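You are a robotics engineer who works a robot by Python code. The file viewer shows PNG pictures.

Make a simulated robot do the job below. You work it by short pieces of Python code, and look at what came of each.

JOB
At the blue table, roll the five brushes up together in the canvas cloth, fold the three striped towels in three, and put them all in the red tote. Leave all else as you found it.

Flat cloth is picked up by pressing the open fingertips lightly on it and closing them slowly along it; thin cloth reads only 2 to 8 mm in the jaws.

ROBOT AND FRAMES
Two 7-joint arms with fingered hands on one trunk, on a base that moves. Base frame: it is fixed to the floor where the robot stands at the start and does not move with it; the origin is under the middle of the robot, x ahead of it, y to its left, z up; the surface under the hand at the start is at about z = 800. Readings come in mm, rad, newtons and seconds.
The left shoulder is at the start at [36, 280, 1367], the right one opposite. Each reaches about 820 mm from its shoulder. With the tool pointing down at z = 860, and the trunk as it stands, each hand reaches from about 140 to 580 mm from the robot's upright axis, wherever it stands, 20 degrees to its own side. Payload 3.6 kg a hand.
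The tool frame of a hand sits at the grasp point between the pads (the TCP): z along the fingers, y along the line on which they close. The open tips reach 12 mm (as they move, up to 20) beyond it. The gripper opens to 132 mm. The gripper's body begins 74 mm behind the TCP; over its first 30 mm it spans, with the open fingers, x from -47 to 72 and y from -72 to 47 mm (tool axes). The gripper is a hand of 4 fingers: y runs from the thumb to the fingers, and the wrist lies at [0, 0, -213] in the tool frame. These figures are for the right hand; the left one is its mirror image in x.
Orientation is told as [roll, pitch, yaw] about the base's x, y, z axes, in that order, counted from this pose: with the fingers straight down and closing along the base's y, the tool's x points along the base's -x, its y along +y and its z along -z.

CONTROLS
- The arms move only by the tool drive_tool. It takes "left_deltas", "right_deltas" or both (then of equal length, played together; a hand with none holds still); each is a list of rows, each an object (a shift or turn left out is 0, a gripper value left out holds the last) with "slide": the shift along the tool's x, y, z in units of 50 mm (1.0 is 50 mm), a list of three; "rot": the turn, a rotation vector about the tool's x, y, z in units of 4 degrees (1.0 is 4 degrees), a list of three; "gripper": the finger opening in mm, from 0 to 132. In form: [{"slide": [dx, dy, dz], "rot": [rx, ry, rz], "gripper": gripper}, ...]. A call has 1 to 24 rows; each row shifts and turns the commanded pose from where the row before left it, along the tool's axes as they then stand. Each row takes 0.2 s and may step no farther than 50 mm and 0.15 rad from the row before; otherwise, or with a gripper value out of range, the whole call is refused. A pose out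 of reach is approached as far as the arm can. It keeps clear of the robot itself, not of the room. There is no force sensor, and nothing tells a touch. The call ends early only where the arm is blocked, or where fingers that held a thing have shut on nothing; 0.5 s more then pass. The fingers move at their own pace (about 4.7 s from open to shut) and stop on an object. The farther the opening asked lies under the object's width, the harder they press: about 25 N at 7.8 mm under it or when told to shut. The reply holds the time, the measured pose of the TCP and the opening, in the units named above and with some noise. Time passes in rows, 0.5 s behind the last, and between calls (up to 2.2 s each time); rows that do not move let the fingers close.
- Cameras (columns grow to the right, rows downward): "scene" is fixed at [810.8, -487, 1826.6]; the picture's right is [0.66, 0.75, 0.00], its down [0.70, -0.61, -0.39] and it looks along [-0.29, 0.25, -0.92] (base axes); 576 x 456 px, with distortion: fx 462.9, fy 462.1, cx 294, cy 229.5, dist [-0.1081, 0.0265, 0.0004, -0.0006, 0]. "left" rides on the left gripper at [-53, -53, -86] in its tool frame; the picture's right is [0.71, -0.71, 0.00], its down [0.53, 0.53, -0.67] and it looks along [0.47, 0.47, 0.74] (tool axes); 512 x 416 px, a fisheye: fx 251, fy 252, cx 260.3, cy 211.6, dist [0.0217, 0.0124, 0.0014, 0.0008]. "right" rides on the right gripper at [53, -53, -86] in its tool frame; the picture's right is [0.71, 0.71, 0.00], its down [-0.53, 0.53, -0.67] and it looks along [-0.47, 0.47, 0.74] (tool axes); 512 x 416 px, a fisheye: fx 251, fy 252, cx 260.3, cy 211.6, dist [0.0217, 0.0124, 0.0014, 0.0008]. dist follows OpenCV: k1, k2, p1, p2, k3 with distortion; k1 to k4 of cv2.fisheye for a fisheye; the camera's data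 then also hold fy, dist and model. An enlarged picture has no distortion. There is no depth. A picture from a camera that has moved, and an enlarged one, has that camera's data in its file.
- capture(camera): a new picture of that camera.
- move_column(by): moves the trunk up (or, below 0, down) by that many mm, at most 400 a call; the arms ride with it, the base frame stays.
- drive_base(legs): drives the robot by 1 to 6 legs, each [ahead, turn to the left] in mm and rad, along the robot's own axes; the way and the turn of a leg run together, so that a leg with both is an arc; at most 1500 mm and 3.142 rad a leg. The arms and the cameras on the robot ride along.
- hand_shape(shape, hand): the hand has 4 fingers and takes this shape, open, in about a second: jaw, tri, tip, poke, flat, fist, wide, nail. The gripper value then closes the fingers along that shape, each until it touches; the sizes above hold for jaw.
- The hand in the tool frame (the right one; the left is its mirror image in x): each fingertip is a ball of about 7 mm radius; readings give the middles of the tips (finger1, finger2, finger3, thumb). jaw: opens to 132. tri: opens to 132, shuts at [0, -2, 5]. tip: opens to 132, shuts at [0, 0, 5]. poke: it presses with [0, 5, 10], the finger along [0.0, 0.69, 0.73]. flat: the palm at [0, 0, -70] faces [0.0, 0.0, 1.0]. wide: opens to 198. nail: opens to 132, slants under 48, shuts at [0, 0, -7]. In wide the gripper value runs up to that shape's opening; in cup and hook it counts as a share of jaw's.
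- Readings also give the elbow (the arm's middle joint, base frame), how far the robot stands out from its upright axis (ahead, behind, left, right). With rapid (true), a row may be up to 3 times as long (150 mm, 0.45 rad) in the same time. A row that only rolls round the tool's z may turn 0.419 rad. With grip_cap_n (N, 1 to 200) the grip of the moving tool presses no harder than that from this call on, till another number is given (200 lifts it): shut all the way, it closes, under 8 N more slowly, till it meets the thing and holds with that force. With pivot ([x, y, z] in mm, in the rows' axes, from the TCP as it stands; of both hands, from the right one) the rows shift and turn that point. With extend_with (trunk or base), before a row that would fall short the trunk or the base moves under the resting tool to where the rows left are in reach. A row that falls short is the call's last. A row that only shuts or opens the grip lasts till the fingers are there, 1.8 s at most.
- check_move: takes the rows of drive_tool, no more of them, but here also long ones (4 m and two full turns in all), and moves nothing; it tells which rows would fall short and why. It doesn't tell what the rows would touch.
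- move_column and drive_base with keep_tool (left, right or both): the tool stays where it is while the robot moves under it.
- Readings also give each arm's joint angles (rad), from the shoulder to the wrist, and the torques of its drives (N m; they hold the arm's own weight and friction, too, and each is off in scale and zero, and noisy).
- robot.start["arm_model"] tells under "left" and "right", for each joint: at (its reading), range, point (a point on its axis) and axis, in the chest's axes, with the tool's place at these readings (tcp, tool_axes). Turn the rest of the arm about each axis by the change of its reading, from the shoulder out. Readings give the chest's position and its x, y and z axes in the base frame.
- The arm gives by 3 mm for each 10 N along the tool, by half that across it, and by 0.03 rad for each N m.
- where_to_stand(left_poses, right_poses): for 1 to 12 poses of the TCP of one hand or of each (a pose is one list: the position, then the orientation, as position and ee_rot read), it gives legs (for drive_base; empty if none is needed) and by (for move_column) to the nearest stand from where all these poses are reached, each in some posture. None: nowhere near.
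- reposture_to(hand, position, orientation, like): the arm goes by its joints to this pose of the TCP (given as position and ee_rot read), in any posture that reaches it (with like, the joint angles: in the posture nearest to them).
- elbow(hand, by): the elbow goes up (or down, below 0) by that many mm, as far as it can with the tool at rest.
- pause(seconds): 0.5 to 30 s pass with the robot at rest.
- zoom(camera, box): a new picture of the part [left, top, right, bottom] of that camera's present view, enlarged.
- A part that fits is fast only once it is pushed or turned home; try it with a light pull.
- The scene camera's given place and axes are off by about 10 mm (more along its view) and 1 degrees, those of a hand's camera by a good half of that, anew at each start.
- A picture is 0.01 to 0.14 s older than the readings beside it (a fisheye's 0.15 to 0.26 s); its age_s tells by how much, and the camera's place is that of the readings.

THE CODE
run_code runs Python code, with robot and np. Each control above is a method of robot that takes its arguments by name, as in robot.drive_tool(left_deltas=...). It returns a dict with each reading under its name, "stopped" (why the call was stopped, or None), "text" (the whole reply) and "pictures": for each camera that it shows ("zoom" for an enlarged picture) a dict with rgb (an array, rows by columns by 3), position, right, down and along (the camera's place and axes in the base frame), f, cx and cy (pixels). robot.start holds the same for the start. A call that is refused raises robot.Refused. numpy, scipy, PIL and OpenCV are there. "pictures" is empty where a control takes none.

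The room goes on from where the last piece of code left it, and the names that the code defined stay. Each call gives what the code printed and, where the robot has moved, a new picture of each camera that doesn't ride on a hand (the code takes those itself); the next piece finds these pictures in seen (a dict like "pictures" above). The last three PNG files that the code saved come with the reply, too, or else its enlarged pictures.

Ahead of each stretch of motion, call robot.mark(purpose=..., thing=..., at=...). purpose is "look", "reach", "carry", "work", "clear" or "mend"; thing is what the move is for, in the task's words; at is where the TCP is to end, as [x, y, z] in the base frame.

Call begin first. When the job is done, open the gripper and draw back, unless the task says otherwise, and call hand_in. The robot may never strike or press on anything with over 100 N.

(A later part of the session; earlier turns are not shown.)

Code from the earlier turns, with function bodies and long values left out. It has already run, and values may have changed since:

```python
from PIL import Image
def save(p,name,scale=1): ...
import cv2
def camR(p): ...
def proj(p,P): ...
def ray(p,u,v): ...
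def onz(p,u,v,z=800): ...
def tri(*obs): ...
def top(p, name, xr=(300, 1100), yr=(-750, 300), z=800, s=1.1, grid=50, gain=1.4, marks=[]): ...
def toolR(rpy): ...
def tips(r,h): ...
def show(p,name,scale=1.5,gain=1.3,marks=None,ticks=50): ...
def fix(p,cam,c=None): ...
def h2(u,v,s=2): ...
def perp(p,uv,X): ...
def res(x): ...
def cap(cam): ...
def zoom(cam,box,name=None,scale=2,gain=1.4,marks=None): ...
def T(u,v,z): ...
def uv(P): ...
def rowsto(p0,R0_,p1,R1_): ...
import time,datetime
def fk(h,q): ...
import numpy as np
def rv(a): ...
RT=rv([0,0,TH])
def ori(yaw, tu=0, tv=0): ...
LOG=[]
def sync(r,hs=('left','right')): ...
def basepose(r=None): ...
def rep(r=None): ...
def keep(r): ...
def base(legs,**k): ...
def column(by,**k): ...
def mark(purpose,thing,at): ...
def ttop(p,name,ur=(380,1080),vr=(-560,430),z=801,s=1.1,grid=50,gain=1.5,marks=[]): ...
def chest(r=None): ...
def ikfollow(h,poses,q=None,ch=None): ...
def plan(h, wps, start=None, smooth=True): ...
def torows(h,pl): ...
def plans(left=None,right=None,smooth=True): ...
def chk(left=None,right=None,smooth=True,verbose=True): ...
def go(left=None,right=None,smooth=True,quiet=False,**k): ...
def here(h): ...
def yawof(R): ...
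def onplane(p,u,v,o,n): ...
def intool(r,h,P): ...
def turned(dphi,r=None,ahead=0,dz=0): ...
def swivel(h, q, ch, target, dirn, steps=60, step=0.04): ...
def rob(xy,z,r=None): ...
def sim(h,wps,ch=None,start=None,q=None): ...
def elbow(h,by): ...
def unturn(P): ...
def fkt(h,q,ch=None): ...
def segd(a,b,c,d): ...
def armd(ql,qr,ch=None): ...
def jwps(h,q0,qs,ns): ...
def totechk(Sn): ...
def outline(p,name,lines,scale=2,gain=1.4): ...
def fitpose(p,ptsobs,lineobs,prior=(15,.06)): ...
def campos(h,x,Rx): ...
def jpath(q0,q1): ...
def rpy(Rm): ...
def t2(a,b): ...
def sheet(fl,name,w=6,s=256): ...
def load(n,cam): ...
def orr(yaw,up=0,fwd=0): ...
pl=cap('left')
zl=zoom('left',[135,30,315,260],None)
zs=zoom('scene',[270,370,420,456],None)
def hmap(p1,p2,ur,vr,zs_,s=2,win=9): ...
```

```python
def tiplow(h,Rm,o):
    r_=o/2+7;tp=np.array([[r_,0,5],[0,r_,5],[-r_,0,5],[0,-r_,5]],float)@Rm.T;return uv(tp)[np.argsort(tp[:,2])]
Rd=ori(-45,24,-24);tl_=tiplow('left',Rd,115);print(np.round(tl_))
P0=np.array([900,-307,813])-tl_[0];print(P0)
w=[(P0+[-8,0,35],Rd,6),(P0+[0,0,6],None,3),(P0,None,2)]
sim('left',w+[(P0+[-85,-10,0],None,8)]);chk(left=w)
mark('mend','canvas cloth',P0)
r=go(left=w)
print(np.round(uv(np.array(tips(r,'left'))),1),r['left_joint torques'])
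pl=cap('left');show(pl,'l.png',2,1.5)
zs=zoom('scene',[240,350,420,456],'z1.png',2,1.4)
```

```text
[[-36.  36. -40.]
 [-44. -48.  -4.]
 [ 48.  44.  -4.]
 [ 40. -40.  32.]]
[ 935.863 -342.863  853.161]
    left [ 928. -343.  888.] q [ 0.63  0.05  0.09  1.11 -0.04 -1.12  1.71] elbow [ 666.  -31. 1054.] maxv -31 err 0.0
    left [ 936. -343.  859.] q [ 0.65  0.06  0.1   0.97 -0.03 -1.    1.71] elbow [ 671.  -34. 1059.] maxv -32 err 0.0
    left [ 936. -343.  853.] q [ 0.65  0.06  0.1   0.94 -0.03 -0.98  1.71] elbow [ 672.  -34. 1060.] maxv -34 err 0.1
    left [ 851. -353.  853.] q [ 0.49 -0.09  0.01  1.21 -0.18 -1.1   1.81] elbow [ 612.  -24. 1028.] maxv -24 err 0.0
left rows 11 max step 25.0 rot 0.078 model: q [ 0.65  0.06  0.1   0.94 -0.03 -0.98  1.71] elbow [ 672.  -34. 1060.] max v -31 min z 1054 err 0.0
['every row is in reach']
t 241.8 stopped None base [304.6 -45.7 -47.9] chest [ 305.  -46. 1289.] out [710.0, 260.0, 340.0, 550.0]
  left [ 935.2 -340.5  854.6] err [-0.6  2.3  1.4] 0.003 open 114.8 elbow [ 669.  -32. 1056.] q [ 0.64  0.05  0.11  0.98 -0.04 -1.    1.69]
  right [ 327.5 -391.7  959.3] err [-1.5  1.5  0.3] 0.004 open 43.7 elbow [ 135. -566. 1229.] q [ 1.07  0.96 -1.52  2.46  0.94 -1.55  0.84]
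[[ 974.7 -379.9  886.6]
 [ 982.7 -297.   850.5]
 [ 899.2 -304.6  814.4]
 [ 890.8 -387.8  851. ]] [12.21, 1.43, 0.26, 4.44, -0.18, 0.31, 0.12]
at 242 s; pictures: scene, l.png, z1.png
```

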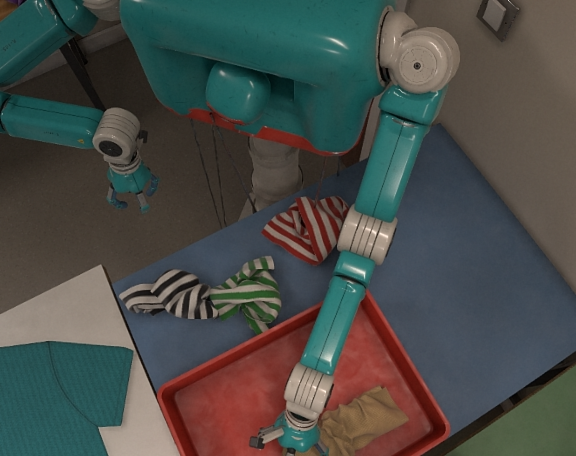

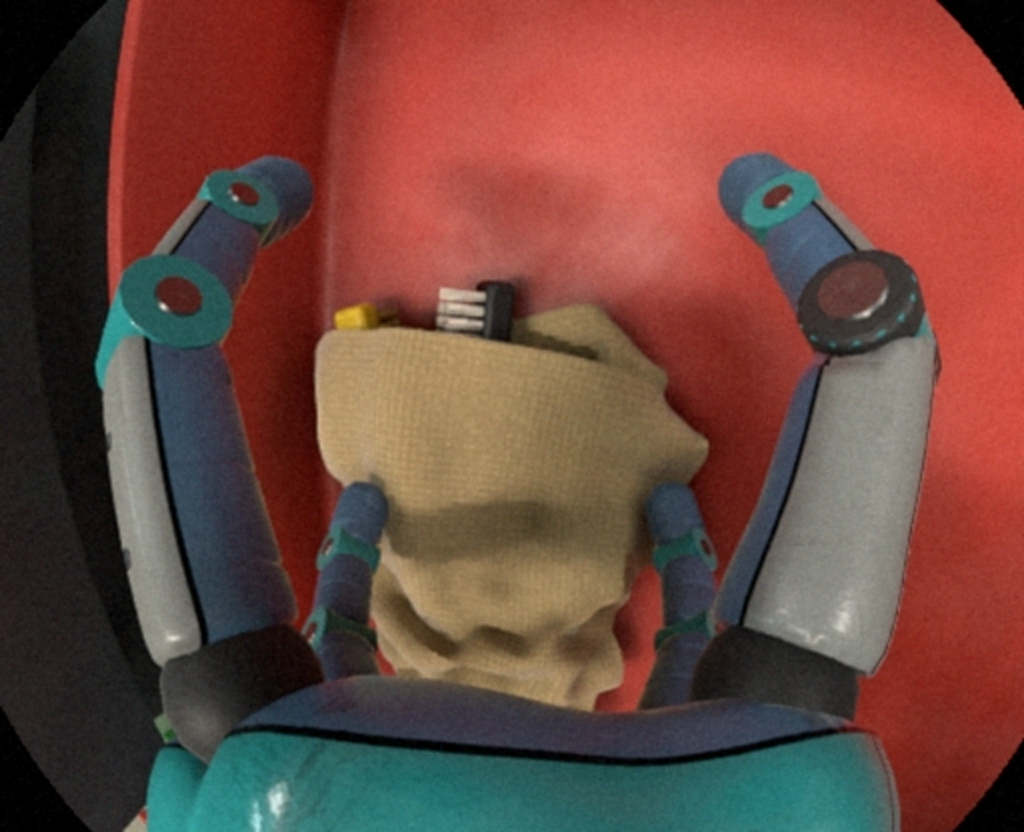

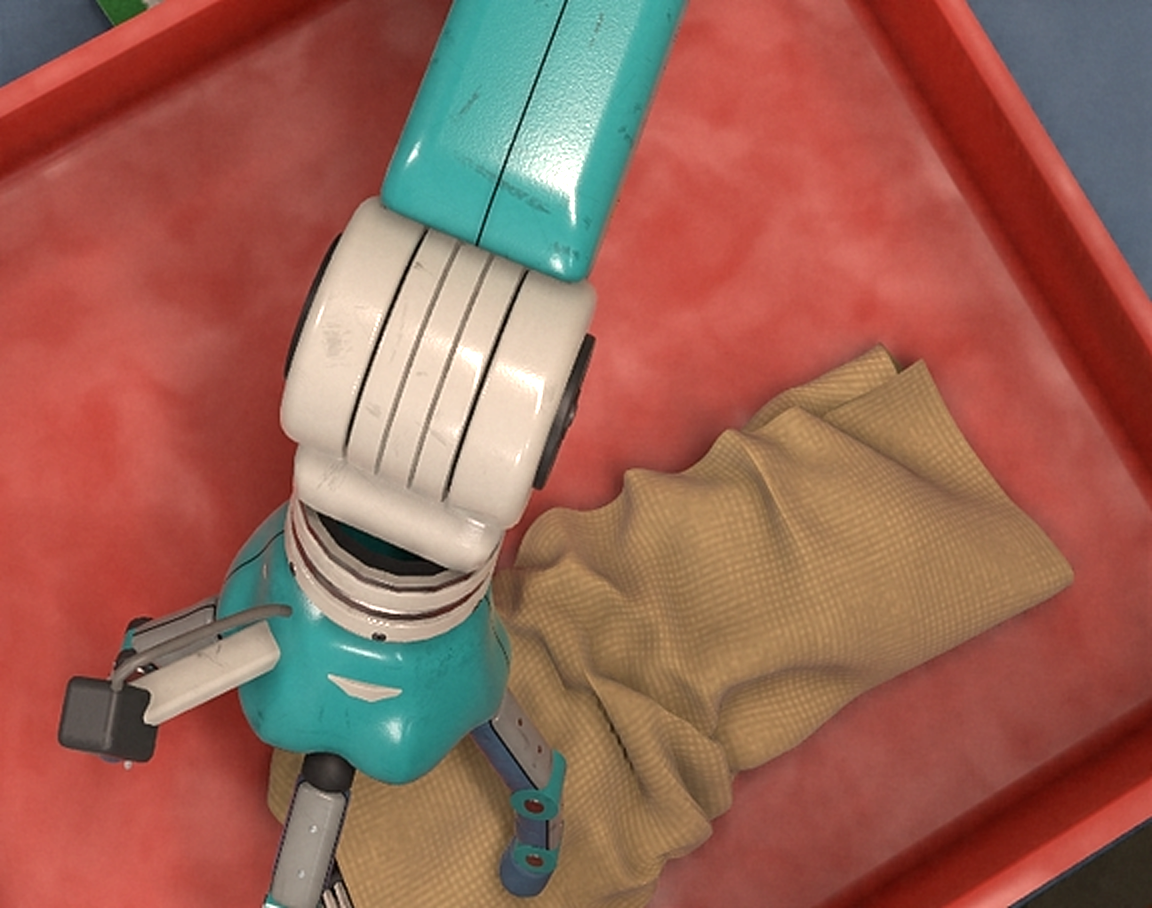

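```python
mark('mend','canvas cloth',P0+[-85,-8,-5])
r=go(left=[(P0+[0,0,-5],None,2),(P0+[-40,-4,-5],None,5)],smooth=False)
print(np.round(uv(np.array(tips(r,'left'))),1),r['left_joint torques'])
pl=cap('left');show(pl,'l.png',2,1.5)
zs=zoom('scene',[240,350,420,456],'z1.png',2,1.4)
```

```text
t 243.8 stopped None base [304.6 -45.7 -47.9] chest [ 305.  -45. 1289.] out [690.0, 260.0, 350.0, 550.0]
  left [ 896.6 -345.4  852.7] err [0.7 1.4 4.5] 0.007 open 115.0 elbow [ 643.  -25. 1040.] q [ 0.56 -0.    0.05  1.11 -0.09 -1.05  1.75]
  right [ 327.1 -391.6  959.3] err [-1.8  1.7  0.3] 0.004 open 43.7 elbow [ 135. -566. 1229.] q [ 1.07  0.96 -1.52  2.46  0.94 -1.55  0.84]
[[ 935.8 -385.1  884.7]
 [ 944.2 -302.2  848.8]
 [ 862.4 -310.5  812. ]
 [ 851.9 -392.6  848.9]] [8.23, -0.62, 0.13, 2.58, 0.32, -0.63, 0.15]
at 244 s; pictures: scene, l.png, z1.png
```

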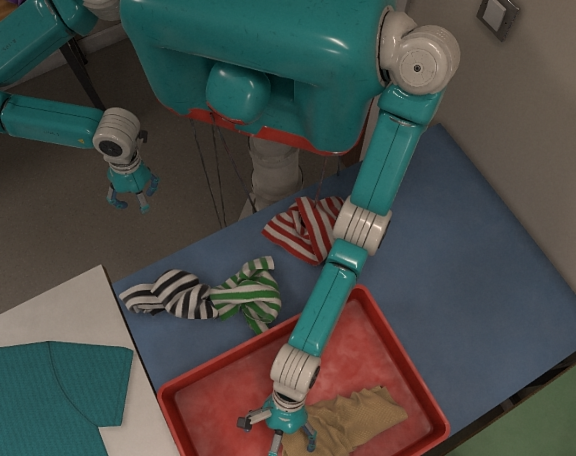

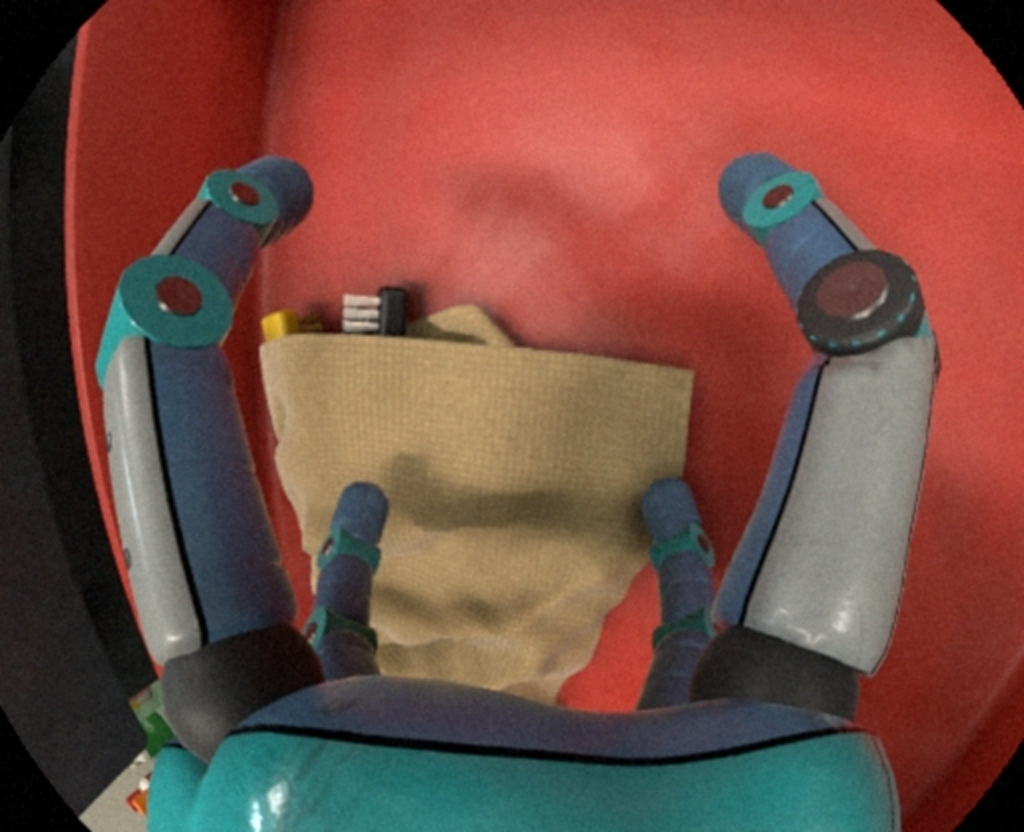

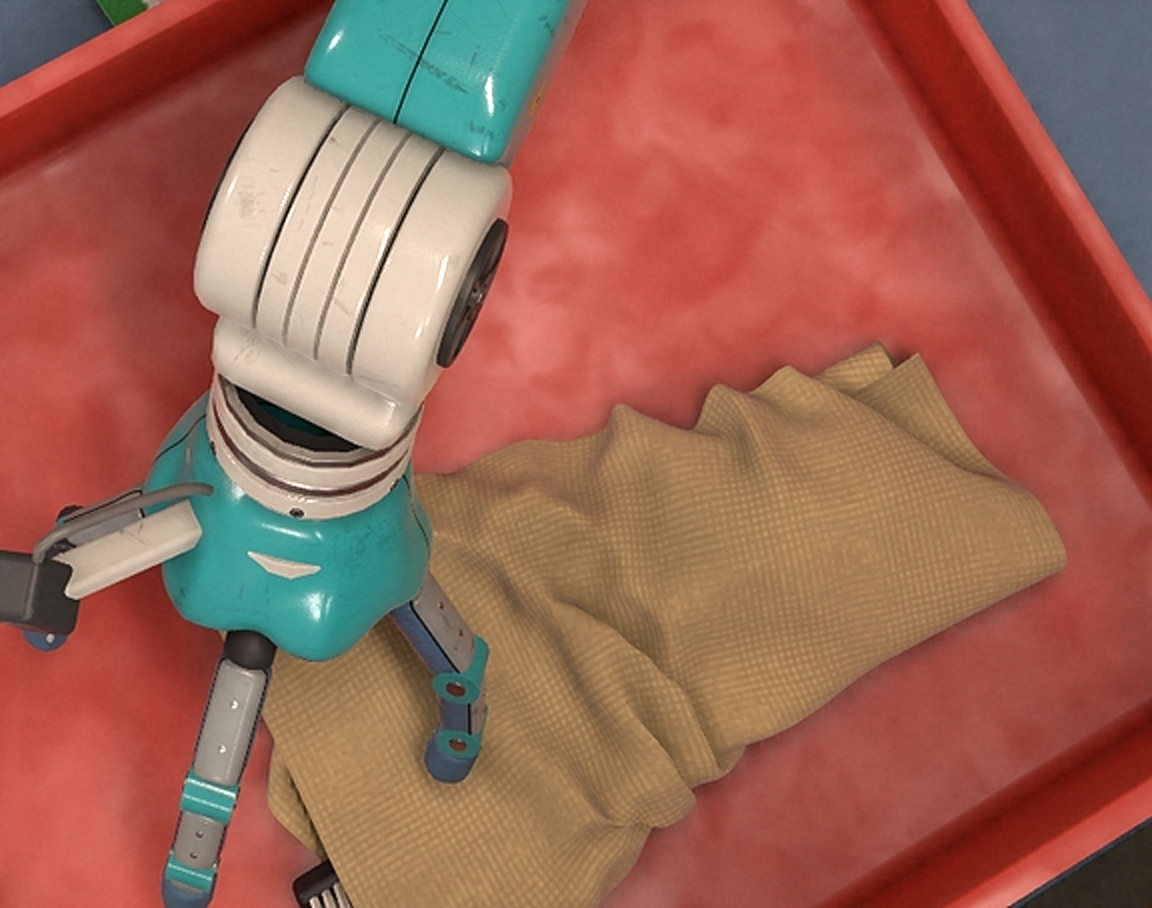

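```python
r=go(left=[(P0+[-50,-6,-3.3],None,2),(P0+[-92,-14,-3.3],None,6)],smooth=False)
print(np.round(uv(np.array(tips(r,'left'))),1),r['left_joint torques'])
pl=cap('left');show(pl,'l.png',2,1.5)
zs=zoom('scene',[240,350,420,456],'z1.png',2,1.4)
ttop(pl,'a.png',(780,1060),(-420,-80),815,3,20,1.5)
```

```text
t 246.0 stopped None base [304.6 -45.7 -47.9] chest [ 305.  -45. 1289.] out [660.0, 260.0, 350.0, 550.0]
  left [ 844.4 -355.3  853.1] err [0.5 1.6 3.2] 0.006 open 115.7 elbow [ 607.  -25. 1027.] q [ 0.48 -0.1   0.    1.23 -0.2  -1.11  1.81]
  right [ 327.1 -391.6  959.4] err [-1.8  1.7  0.4] 0.004 open 43.7 elbow [ 135. -566. 1229.] q [ 1.07  0.96 -1.52  2.46  0.94 -1.55  0.84]
[[ 883.6 -394.9  885. ]
 [ 892.  -312.   849.2]
 [ 808.7 -318.5  812.3]
 [ 799.7 -402.4  849.3]] [8.11, -2.53, -0.4, 3.39, 0.26, -0.06, 0.26]
at 247 s; pictures: scene, l.png, z1.png, a.png
```

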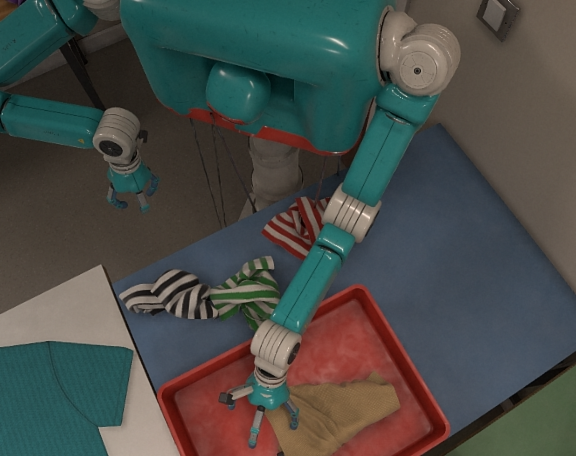

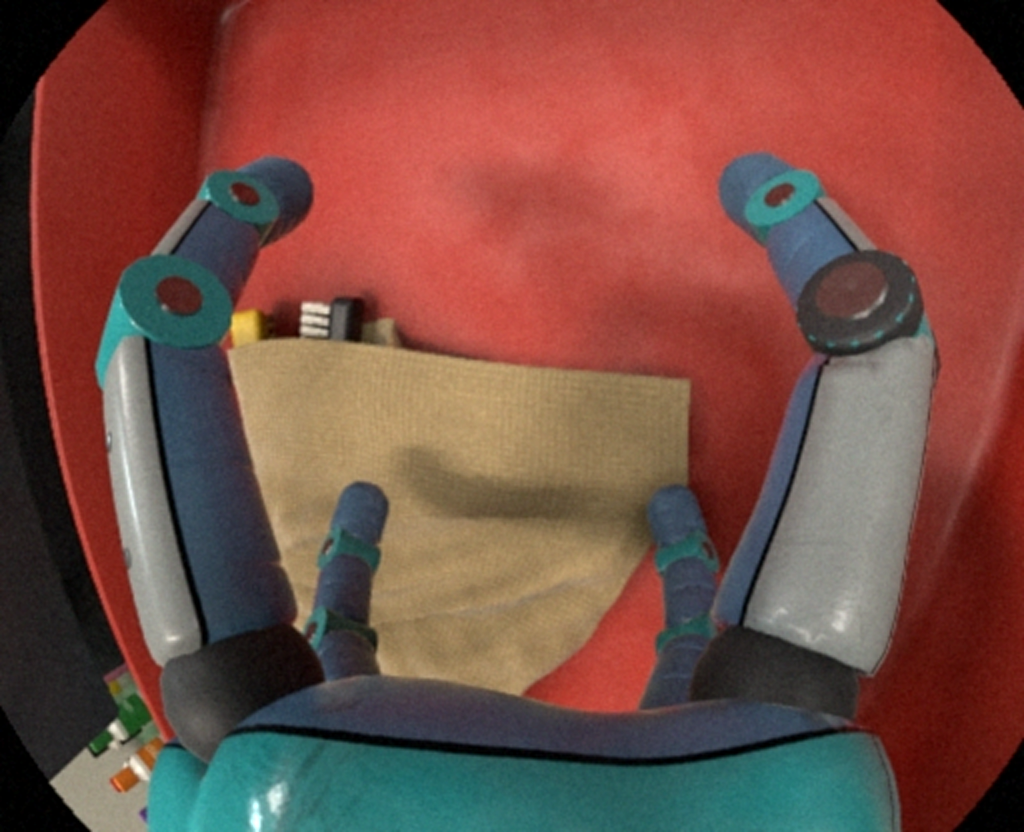

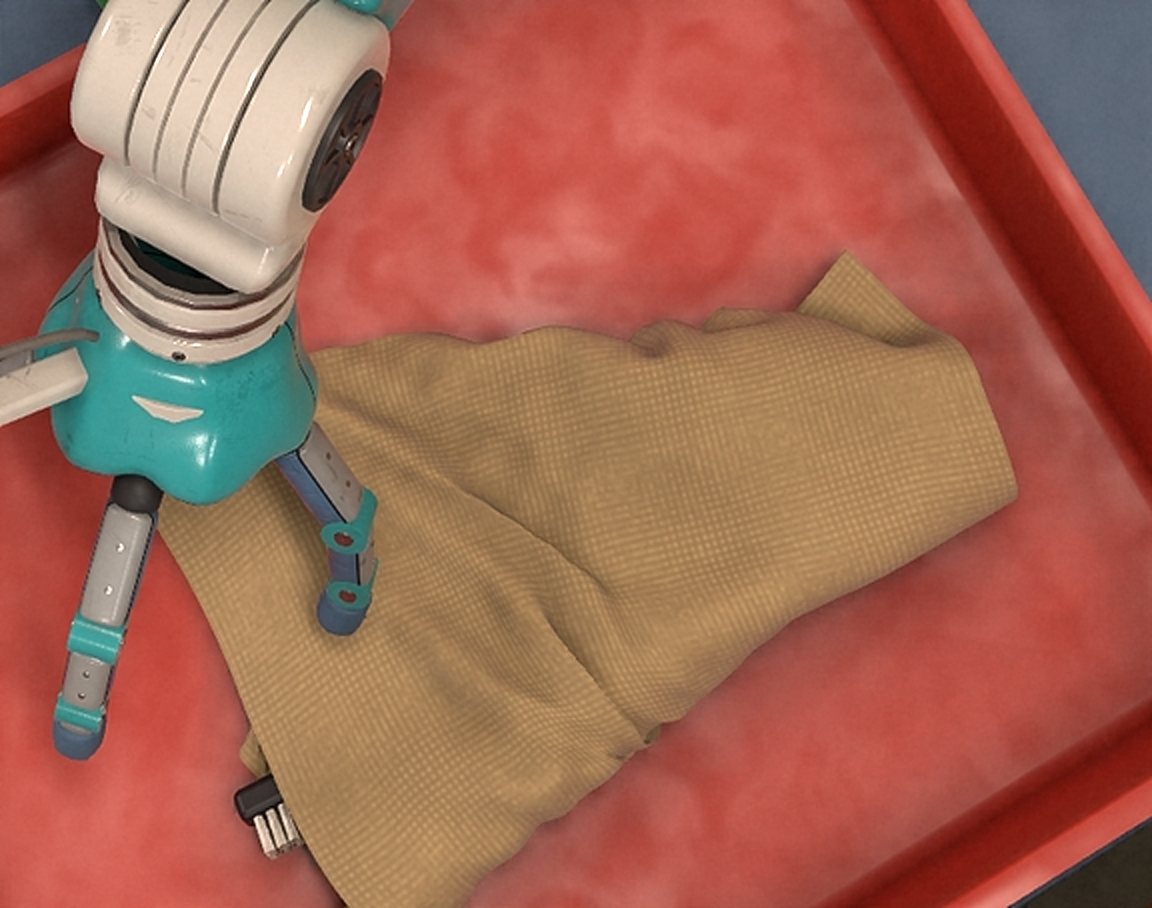

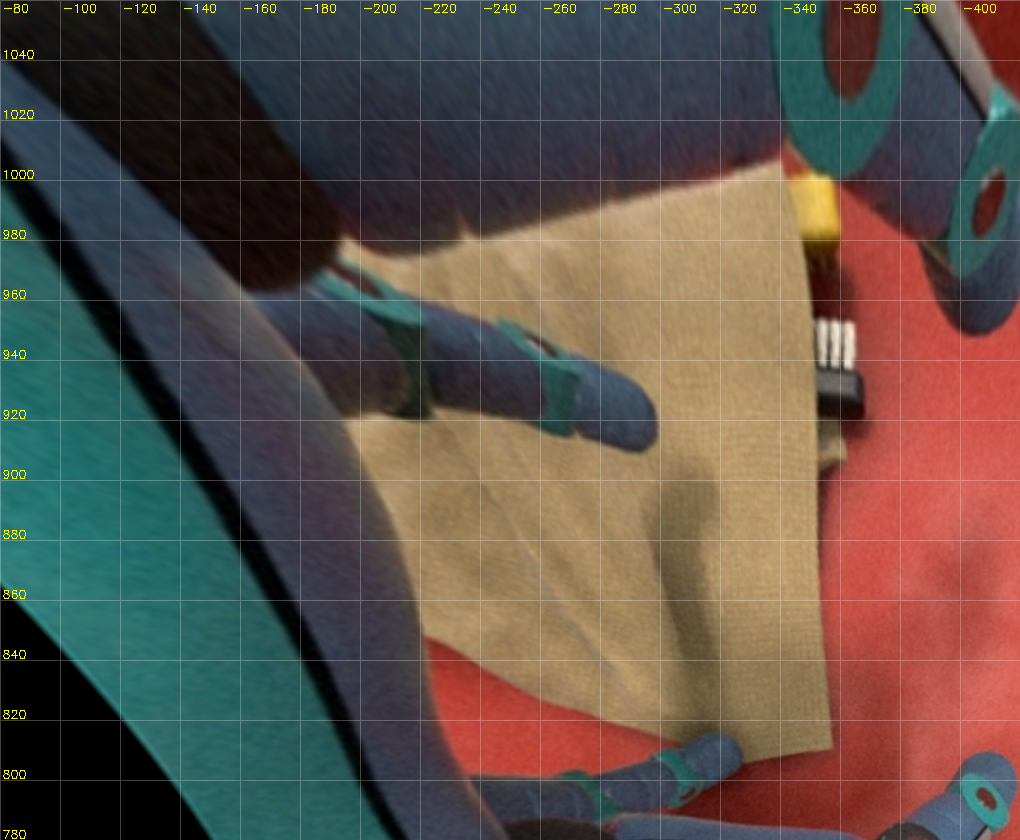

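```python
last=None
for l in LOG:
    b=np.round(basepose(l),1)
    if last is None or np.abs(b-last).max()>2 or l['stopped']: print(l['time'],b,l['stopped'],l['stands out'],l['chest position'][2])
    last=b
print(robot.start['text'])
a=Image.open('pics/311_zoom.png');a=a.resize((a.width*2,a.height*2));Image.fromarray(np.clip(np.array(a.convert('RGB'))*1.8,0,255).astype('uint8')).save('a.png')
zoom('scene',[170,90,350,240],'b.png',2,1.9)
pr=cap('right');show(pr,'r.png',2,1.6)
```

```text
2.4 [  0.9  24.6 -15.8] None [500.0, 260.0, 360.0, 610.0] 1358.8
5.4 [240.2 -28.6 -33.7] None [500.0, 260.0, 360.0, 610.0] 1358.5
40.2 [239.6 -65.5   7.2] stopped in leg 1: the robot was blocked (the scanner: something stands in an arm's way); the commanded pose is now the measured one [580.0, 260.0, 440.0, 350.0] 1288.8
43.9 [252.4 -88.6  35.9] None [580.0, 260.0, 400.0, 350.0] 1289.0
224.5 [304.9 -46.  -47.8] None [490.0, 250.0, 350.0, 550.0] 1289.8
time: 0.0
left_position: [418.2, 33.7, 985.6]
left_ee_rot: [0.005, 0.0, 0.0]
left_opening: 131.9
left_shape: jaw
left_fingertips: [[-73.6, -0.1, 5.5], [0.2, 72.7, 5.0], [72.8, -0.4, 5.0], [0.5, -72.7, 4.5]]
left_joint angles: [0.892, 0.23, -0.988, 1.47, -2.271, 1.709, -0.391]
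left_joint torques: [11.56, 0.4, 4.69, 2.85, -0.11, -0.23, 0.07]
left_elbow: [286.9, 290.1, 1180.1]
right_position: [414.7, -374.6, 987.7]
right_ee_rot: [-0.002, -0.002, -0.009]
right_opening: 131.9
right_shape: jaw
right_fingertips: [[72.2, -0.3, 5.7], [-0.8, 72.3, 5.6], [-71.6, 0.1, 5.1], [-0.8, -73.1, 5.3]]
right_joint angles: [0.541, 1.059, -0.735, 1.772, 1.138, -1.494, -0.892]
right_joint torques: [9.35, 6.86, 6.17, 1.36, -0.08, -0.03, 0.09]
right_elbow: [171.9, -531.1, 1235.9]
trunk travel left (down, up): [-636.0, 40.0]
robot x, y, heading: [-2.7, -0.1, -0.001]
stands out: [500.0, 250.0, 360.0, 610.0]
chest position: [1.2, -0.2, 1358.7]
chest axes: [[1.0, 0.0, -0.0013], [0.0, 1.0, 0.0], [0.0013, 0.0, 1.0]]
at 248 s; pictures: a.png, b.png, r.png
```

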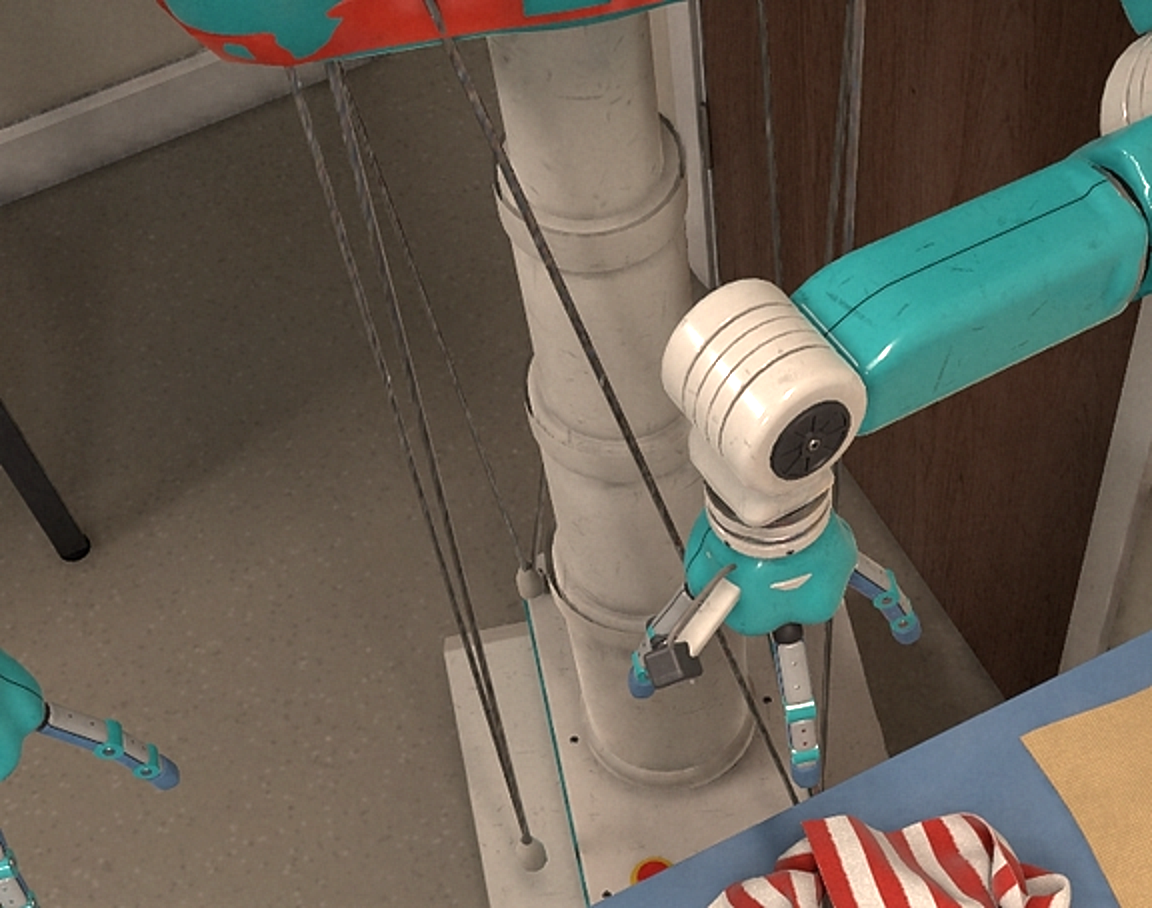

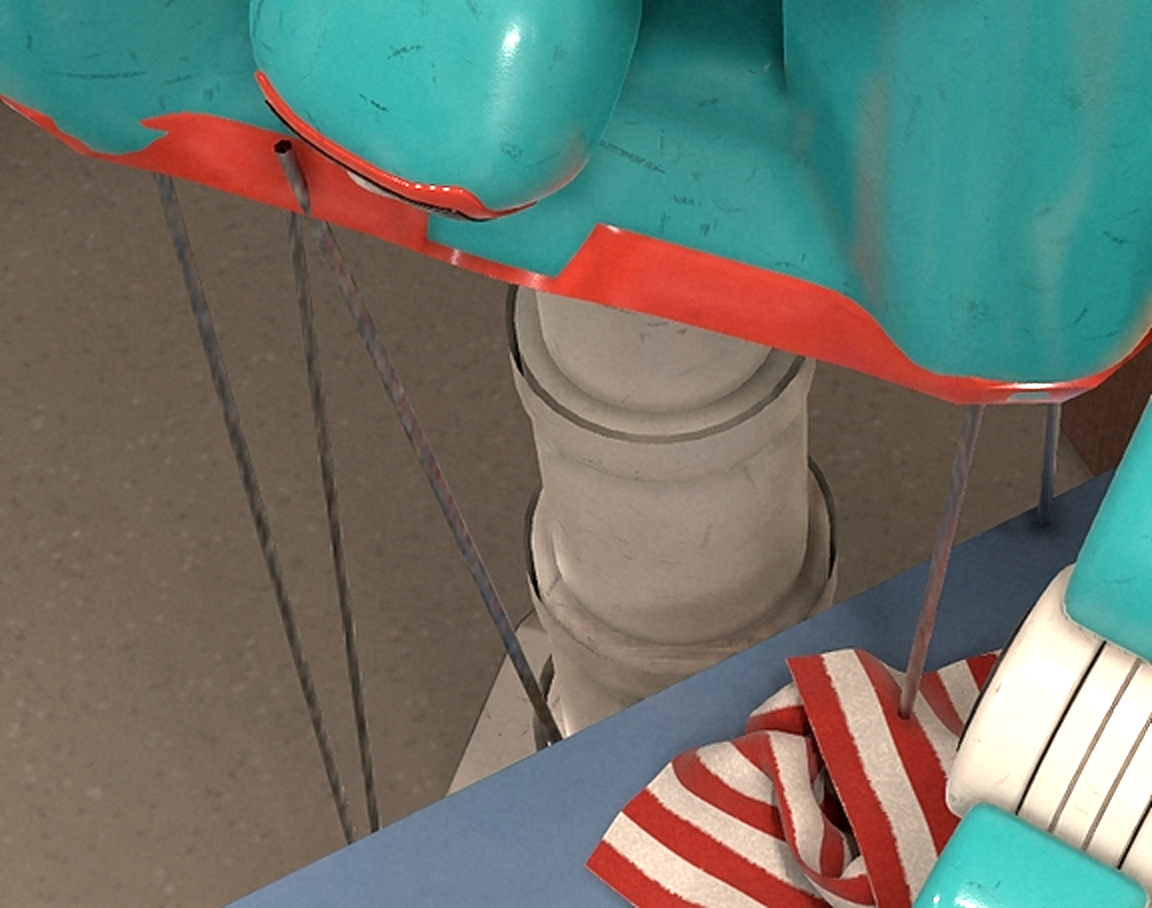

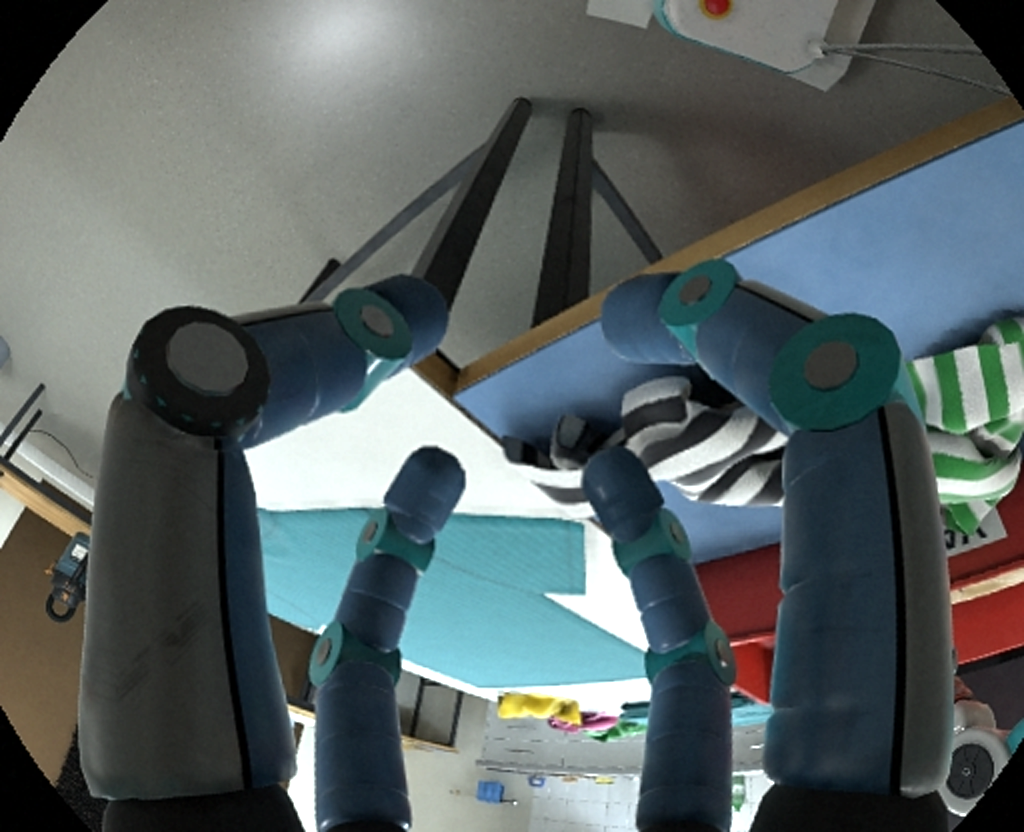

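```python
w=[(here('left')+[0,8,14],None,2,[44,None]),((850,-270,850),ori(-65,0,0),7),((852,-265,824),None,4),((852,-265,815),None,2)]
sim('left',w+[((780,-275,832),ori(-60),5),((768,-278,900),ori(-55),4),((880,-270,935),ori(-45,10),5),((990,-265,850),ori(-45,22,-10),6)]);chk(left=w)
mark('mend','canvas cloth',(852,-265,815))
r=go(left=w)
print(np.round(uv(np.array(tips(r,'left'))),1),r['left_joint torques'])
pl=cap('left');show(pl,'l.png',2,1.5)
zs=zoom('scene',[240,350,420,456],'z1.png',2,1.4)
```

```text
left [ 844. -349.  864.] q [ 0.47 -0.1   0.    1.28 -0.19 -1.15  1.8 ] elbow [ 605.  -21. 1024.] maxv -21 err 0.0
    left [ 850 -270  850] q [ 0.68  0.08  0.05  1.01  0.09 -1.66  1.38] elbow [ 678.  -37. 1066.] maxv -23 err 0.0
    left [ 852 -265  824] q [ 0.67  0.08  0.05  0.93  0.09 -1.58  1.37] elbow [ 678.  -36. 1064.] maxv -35 err 0.0
    left [ 852 -265  815] q [ 0.68  0.08  0.05  0.89  0.09 -1.54  1.37] elbow [ 678.  -37. 1065.] maxv -36 err 0.0
    left [ 780 -275  832] q [ 0.54 -0.05 -0.01  1.19  0.   -1.7   1.54] elbow [ 628.  -29. 1036.] maxv -29 err 0.0
    left [ 768 -278  900] q [ 0.56 -0.08  0.    1.39 -0.03 -1.93  1.63] elbow [ 622.  -39. 1040.] maxv -30 err 0.0
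    left [ 880 -270  935] q [ 0.7   0.06  0.09  1.26 -0.08 -1.83  1.68] elbow [ 677.  -45. 1070.] maxv -40 err 0.0
    left [ 990 -265  850] q [ 0.71  0.18  0.13  0.84 -0.04 -1.16  1.63] elbow [ 709.  -24. 1079.] maxv -24 err 0.0
left rows 15 max step 15.1 rot 0.098 model: q [ 0.68  0.08  0.05  0.89  0.09 -1.54  1.37] elbow [ 678.  -37. 1065.] max v -21 min z 1024 err 0.1
['every row is in reach']
t 251.1 stopped None base [304.6 -45.7 -47.9] chest [ 305.  -45. 1289.] out [590.0, 260.0, 340.0, 550.0]
  left [ 851.4 -263.8  817.9] err [-0.6  1.2  2.9] 0.005 open 44.3 elbow [ 675.  -35. 1062.] q [ 0.66  0.07  0.06  0.94  0.08 -1.57  1.36]
  right [ 327.  -391.5  959.4] err [-1.9  1.7  0.4] 0.004 open 43.7 elbow [ 135. -566. 1229.] q [ 1.07  0.96 -1.52  2.46  0.94 -1.55  0.84]
[[ 863.6 -289.7  812.7]
 [ 876.1 -251.5  812.2]
 [ 838.3 -237.   813.1]
 [ 825.  -275.7  812.9]] [10.9, 1.12, 0.42, 3.71, -0.02, -0.05, 0.11]
at 251 s; pictures: scene, l.png, z1.png
```

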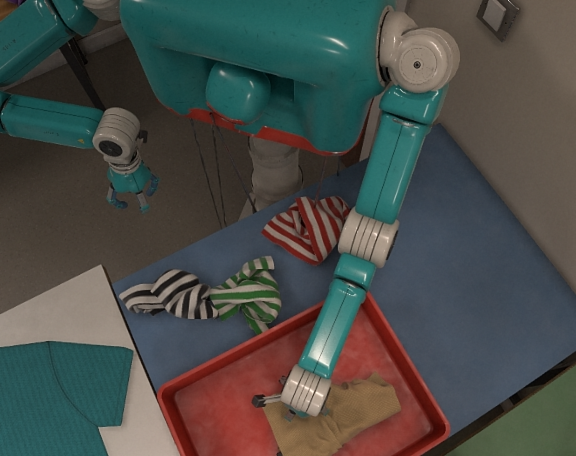

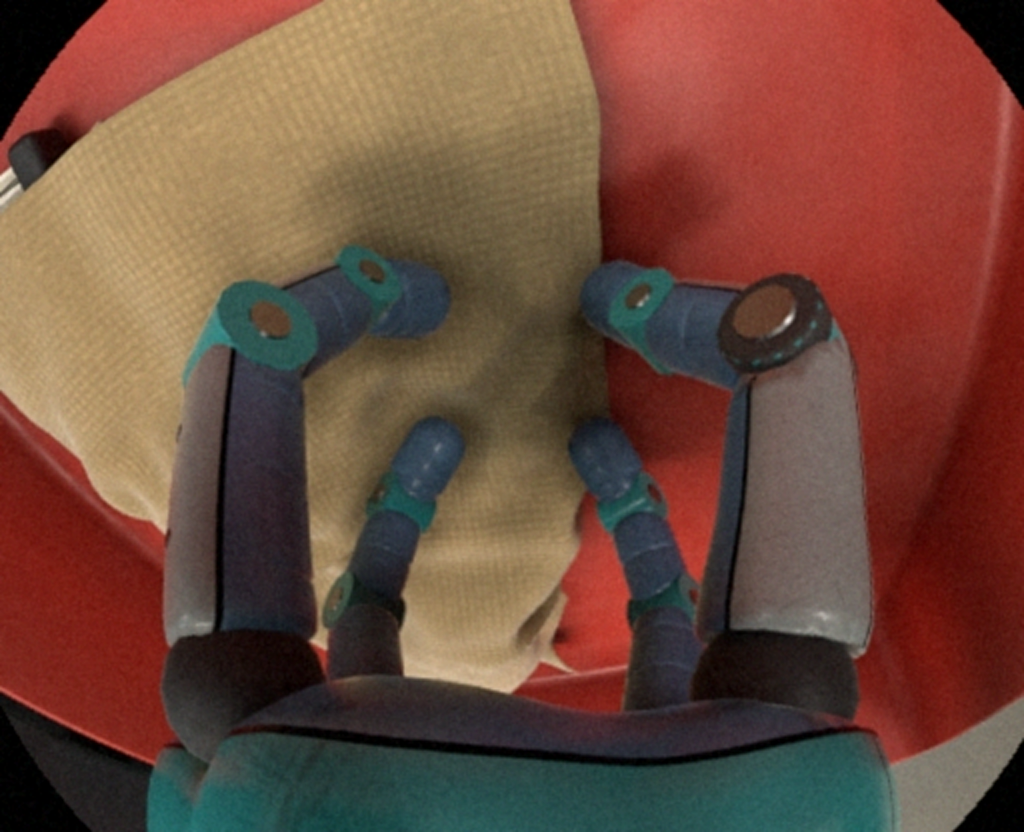

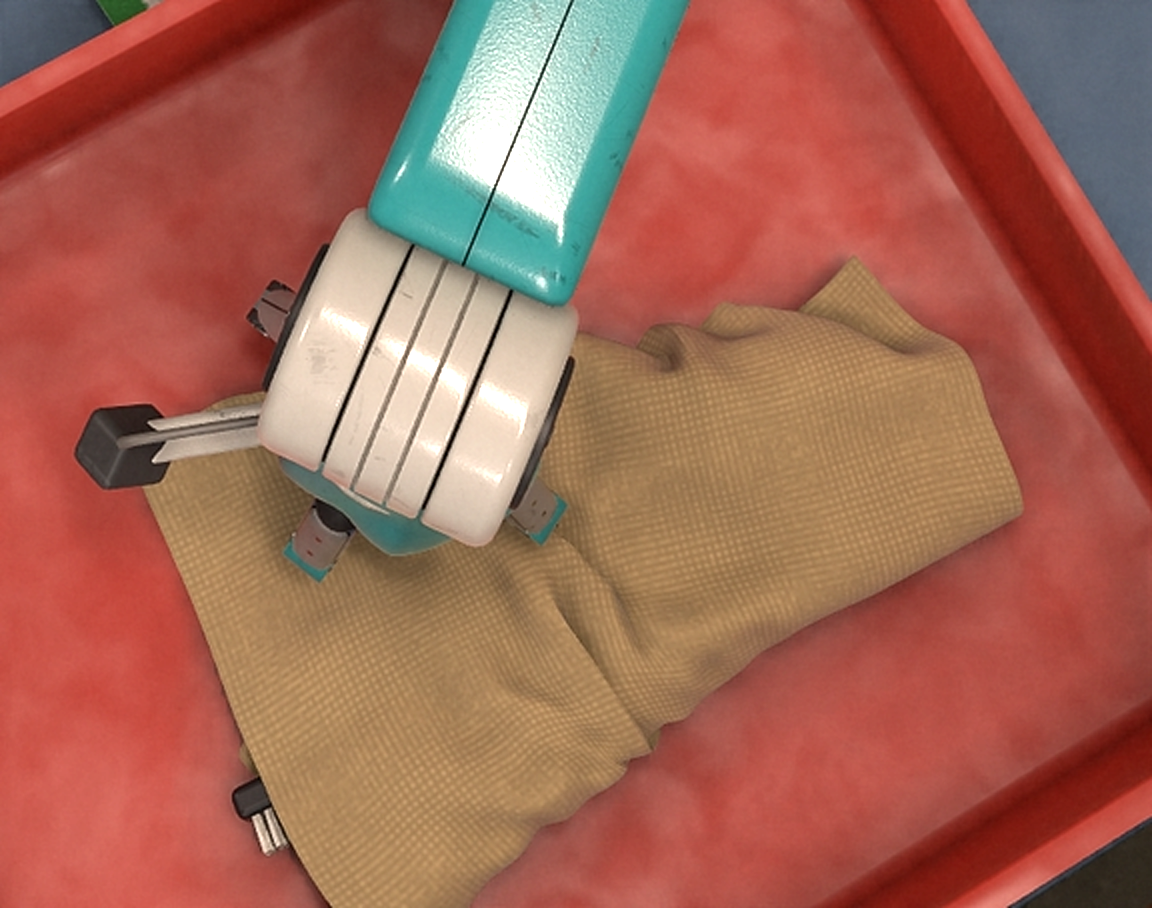

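```python
r=go(left=[(None,None,1,0)],grip_cap_n=7,quiet=True)
mark('mend','canvas cloth',(770,-275,895))
r=go(left=[((848,-265,822),None,2),((782,-272,836),ori(-60),6),((770,-275,895),ori(-55,3),5)],grip_cap_n=12)
pl=cap('left');show(pl,'l.png',2,1.5)
zs=zoom('scene',[220,310,420,456],'z1.png',2,1.4)
```

```text
t 256.8 stopped None base [304.6 -45.7 -47.9] chest [ 305.  -46. 1290.] out [550.0, 260.0, 350.0, 550.0]
  left [ 769.  -272.4  896.1] err [-1.   2.6  1.1] 0.005 open 2.7 elbow [ 617.  -30. 1033.] q [ 0.52 -0.08 -0.04  1.45 -0.06 -1.91  1.64]
  right [ 327.2 -391.7  959.3] err [-1.7  1.6  0.3] 0.004 open 43.7 elbow [ 135. -565. 1229.] q [ 1.07  0.96 -1.52  2.46  0.94 -1.55  0.84]
at 258 s; pictures: scene, l.png, z1.png
```

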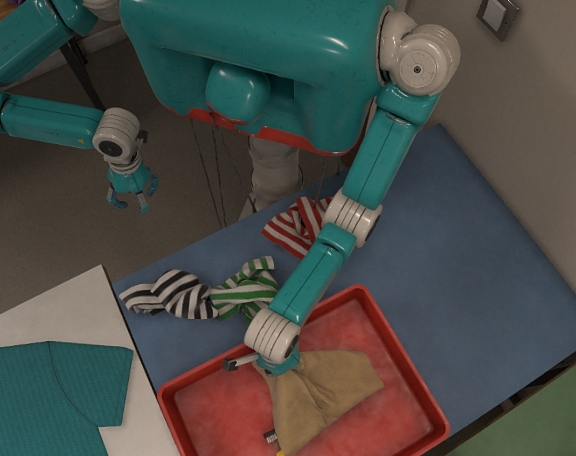

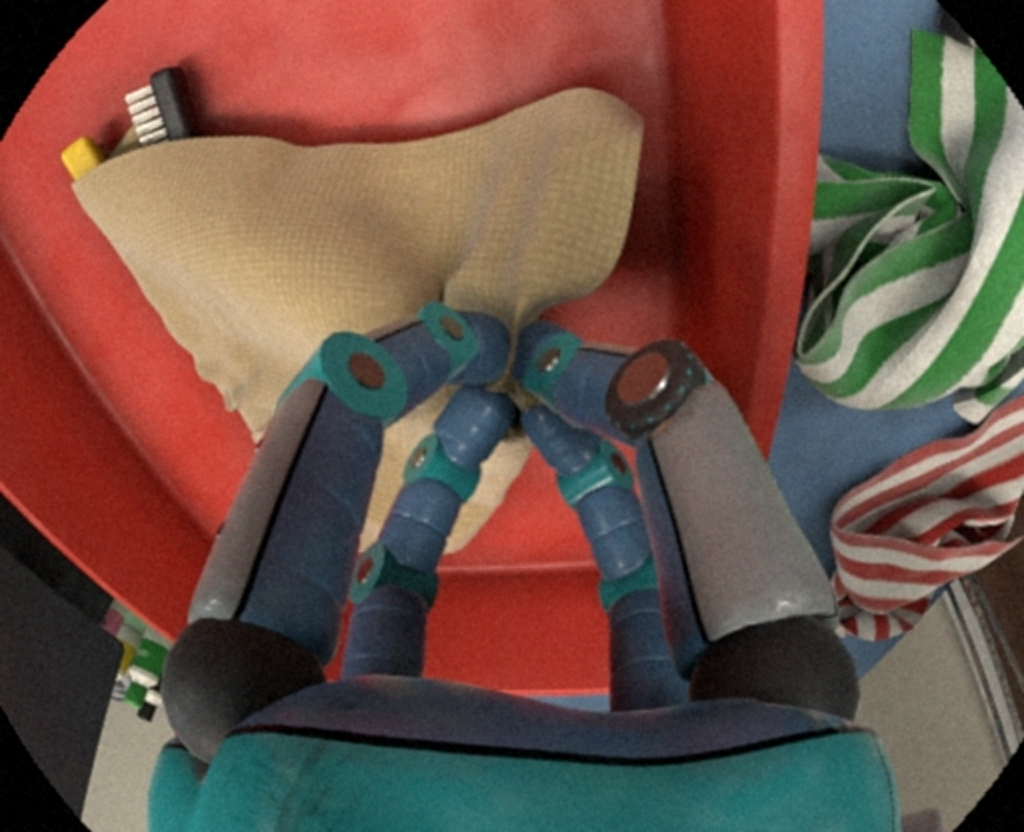

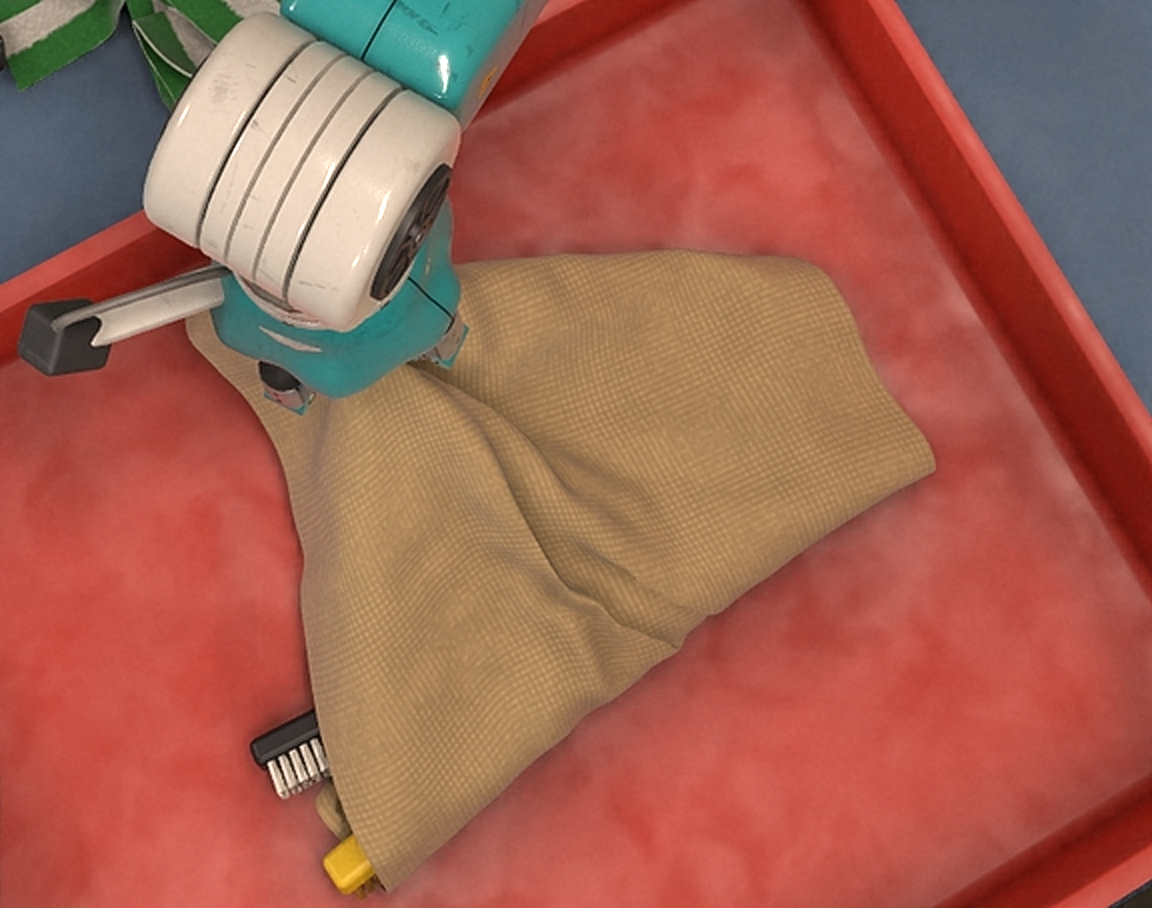

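```python
w=[((722,-272,914),ori(-52,5),4),((790,-272,968),ori(-48,10,-3),4),((890,-270,985),ori(-45,16,-8),4),((980,-268,940),ori(-45,24,-12),4),((1012,-265,880),ori(-45,27,-13),4),((1012,-265,876),None,1)]
sim('left',w);chk(left=w)
mark('mend','canvas cloth',(1012,-265,876))
r=go(left=w)
pl=cap('left');show(pl,'l.png',2,1.5)
zs=zoom('scene',[220,310,420,456],'z1.png',2,1.4)
```

```text
left [ 722 -272  914] q [ 0.45 -0.16 -0.12  1.59 -0.16 -1.99  1.73] elbow [ 584.  -29. 1024.] maxv -28 err 0.0
    left [ 790 -272  968] q [ 0.57 -0.11  0.01  1.62 -0.2  -2.01  1.67] elbow [ 616.  -45. 1042.] maxv -30 err 4.0
    left [ 890 -270  985] q [ 0.66  0.03  0.14  1.49 -0.13 -1.84  1.62] elbow [ 666.  -40. 1061.] maxv -40 err 0.0
    left [ 980 -268  940] q [ 0.68  0.14  0.19  1.22 -0.09 -1.44  1.57] elbow [ 696.  -23. 1069.] maxv -23 err 0.0
    left [1012 -265  880] q [ 0.69  0.17  0.2   0.95 -0.1  -1.14  1.58] elbow [ 706.  -20. 1074.] maxv -20 err 0.0
    left [1012 -265  876] q [ 0.69  0.17  0.2   0.93 -0.1  -1.13  1.58] elbow [ 706.  -20. 1074.] maxv -20 err 0.0
left rows 21 max step 28.2 rot 0.039 model: q [ 0.69  0.17  0.2   0.93 -0.1  -1.13  1.58] elbow [ 706.  -20. 1074.] max v -20 min z 1024 err 4.0
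['every row is in reach']
t 263.5 stopped None base [304.6 -45.7 -47.9] chest [ 305.  -46. 1290.] out [670.0, 260.0, 480.0, 550.0]
  left [1011.2 -263.7  877.1] err [-0.8  1.3  1.1] 0.008 open 2.9 elbow [ 787.   35. 1130.] q [ 0.8   0.61 -0.76  0.98  0.58 -1.03  2.11]
  right [ 327.4 -391.8  959.2] err [-1.5  1.4  0.2] 0.004 open 43.7 elbow [ 135. -565. 1229.] q [ 1.07  0.96 -1.52  2.46  0.94 -1.55  0.84]
at 264 s; pictures: scene, l.png, z1.png
```

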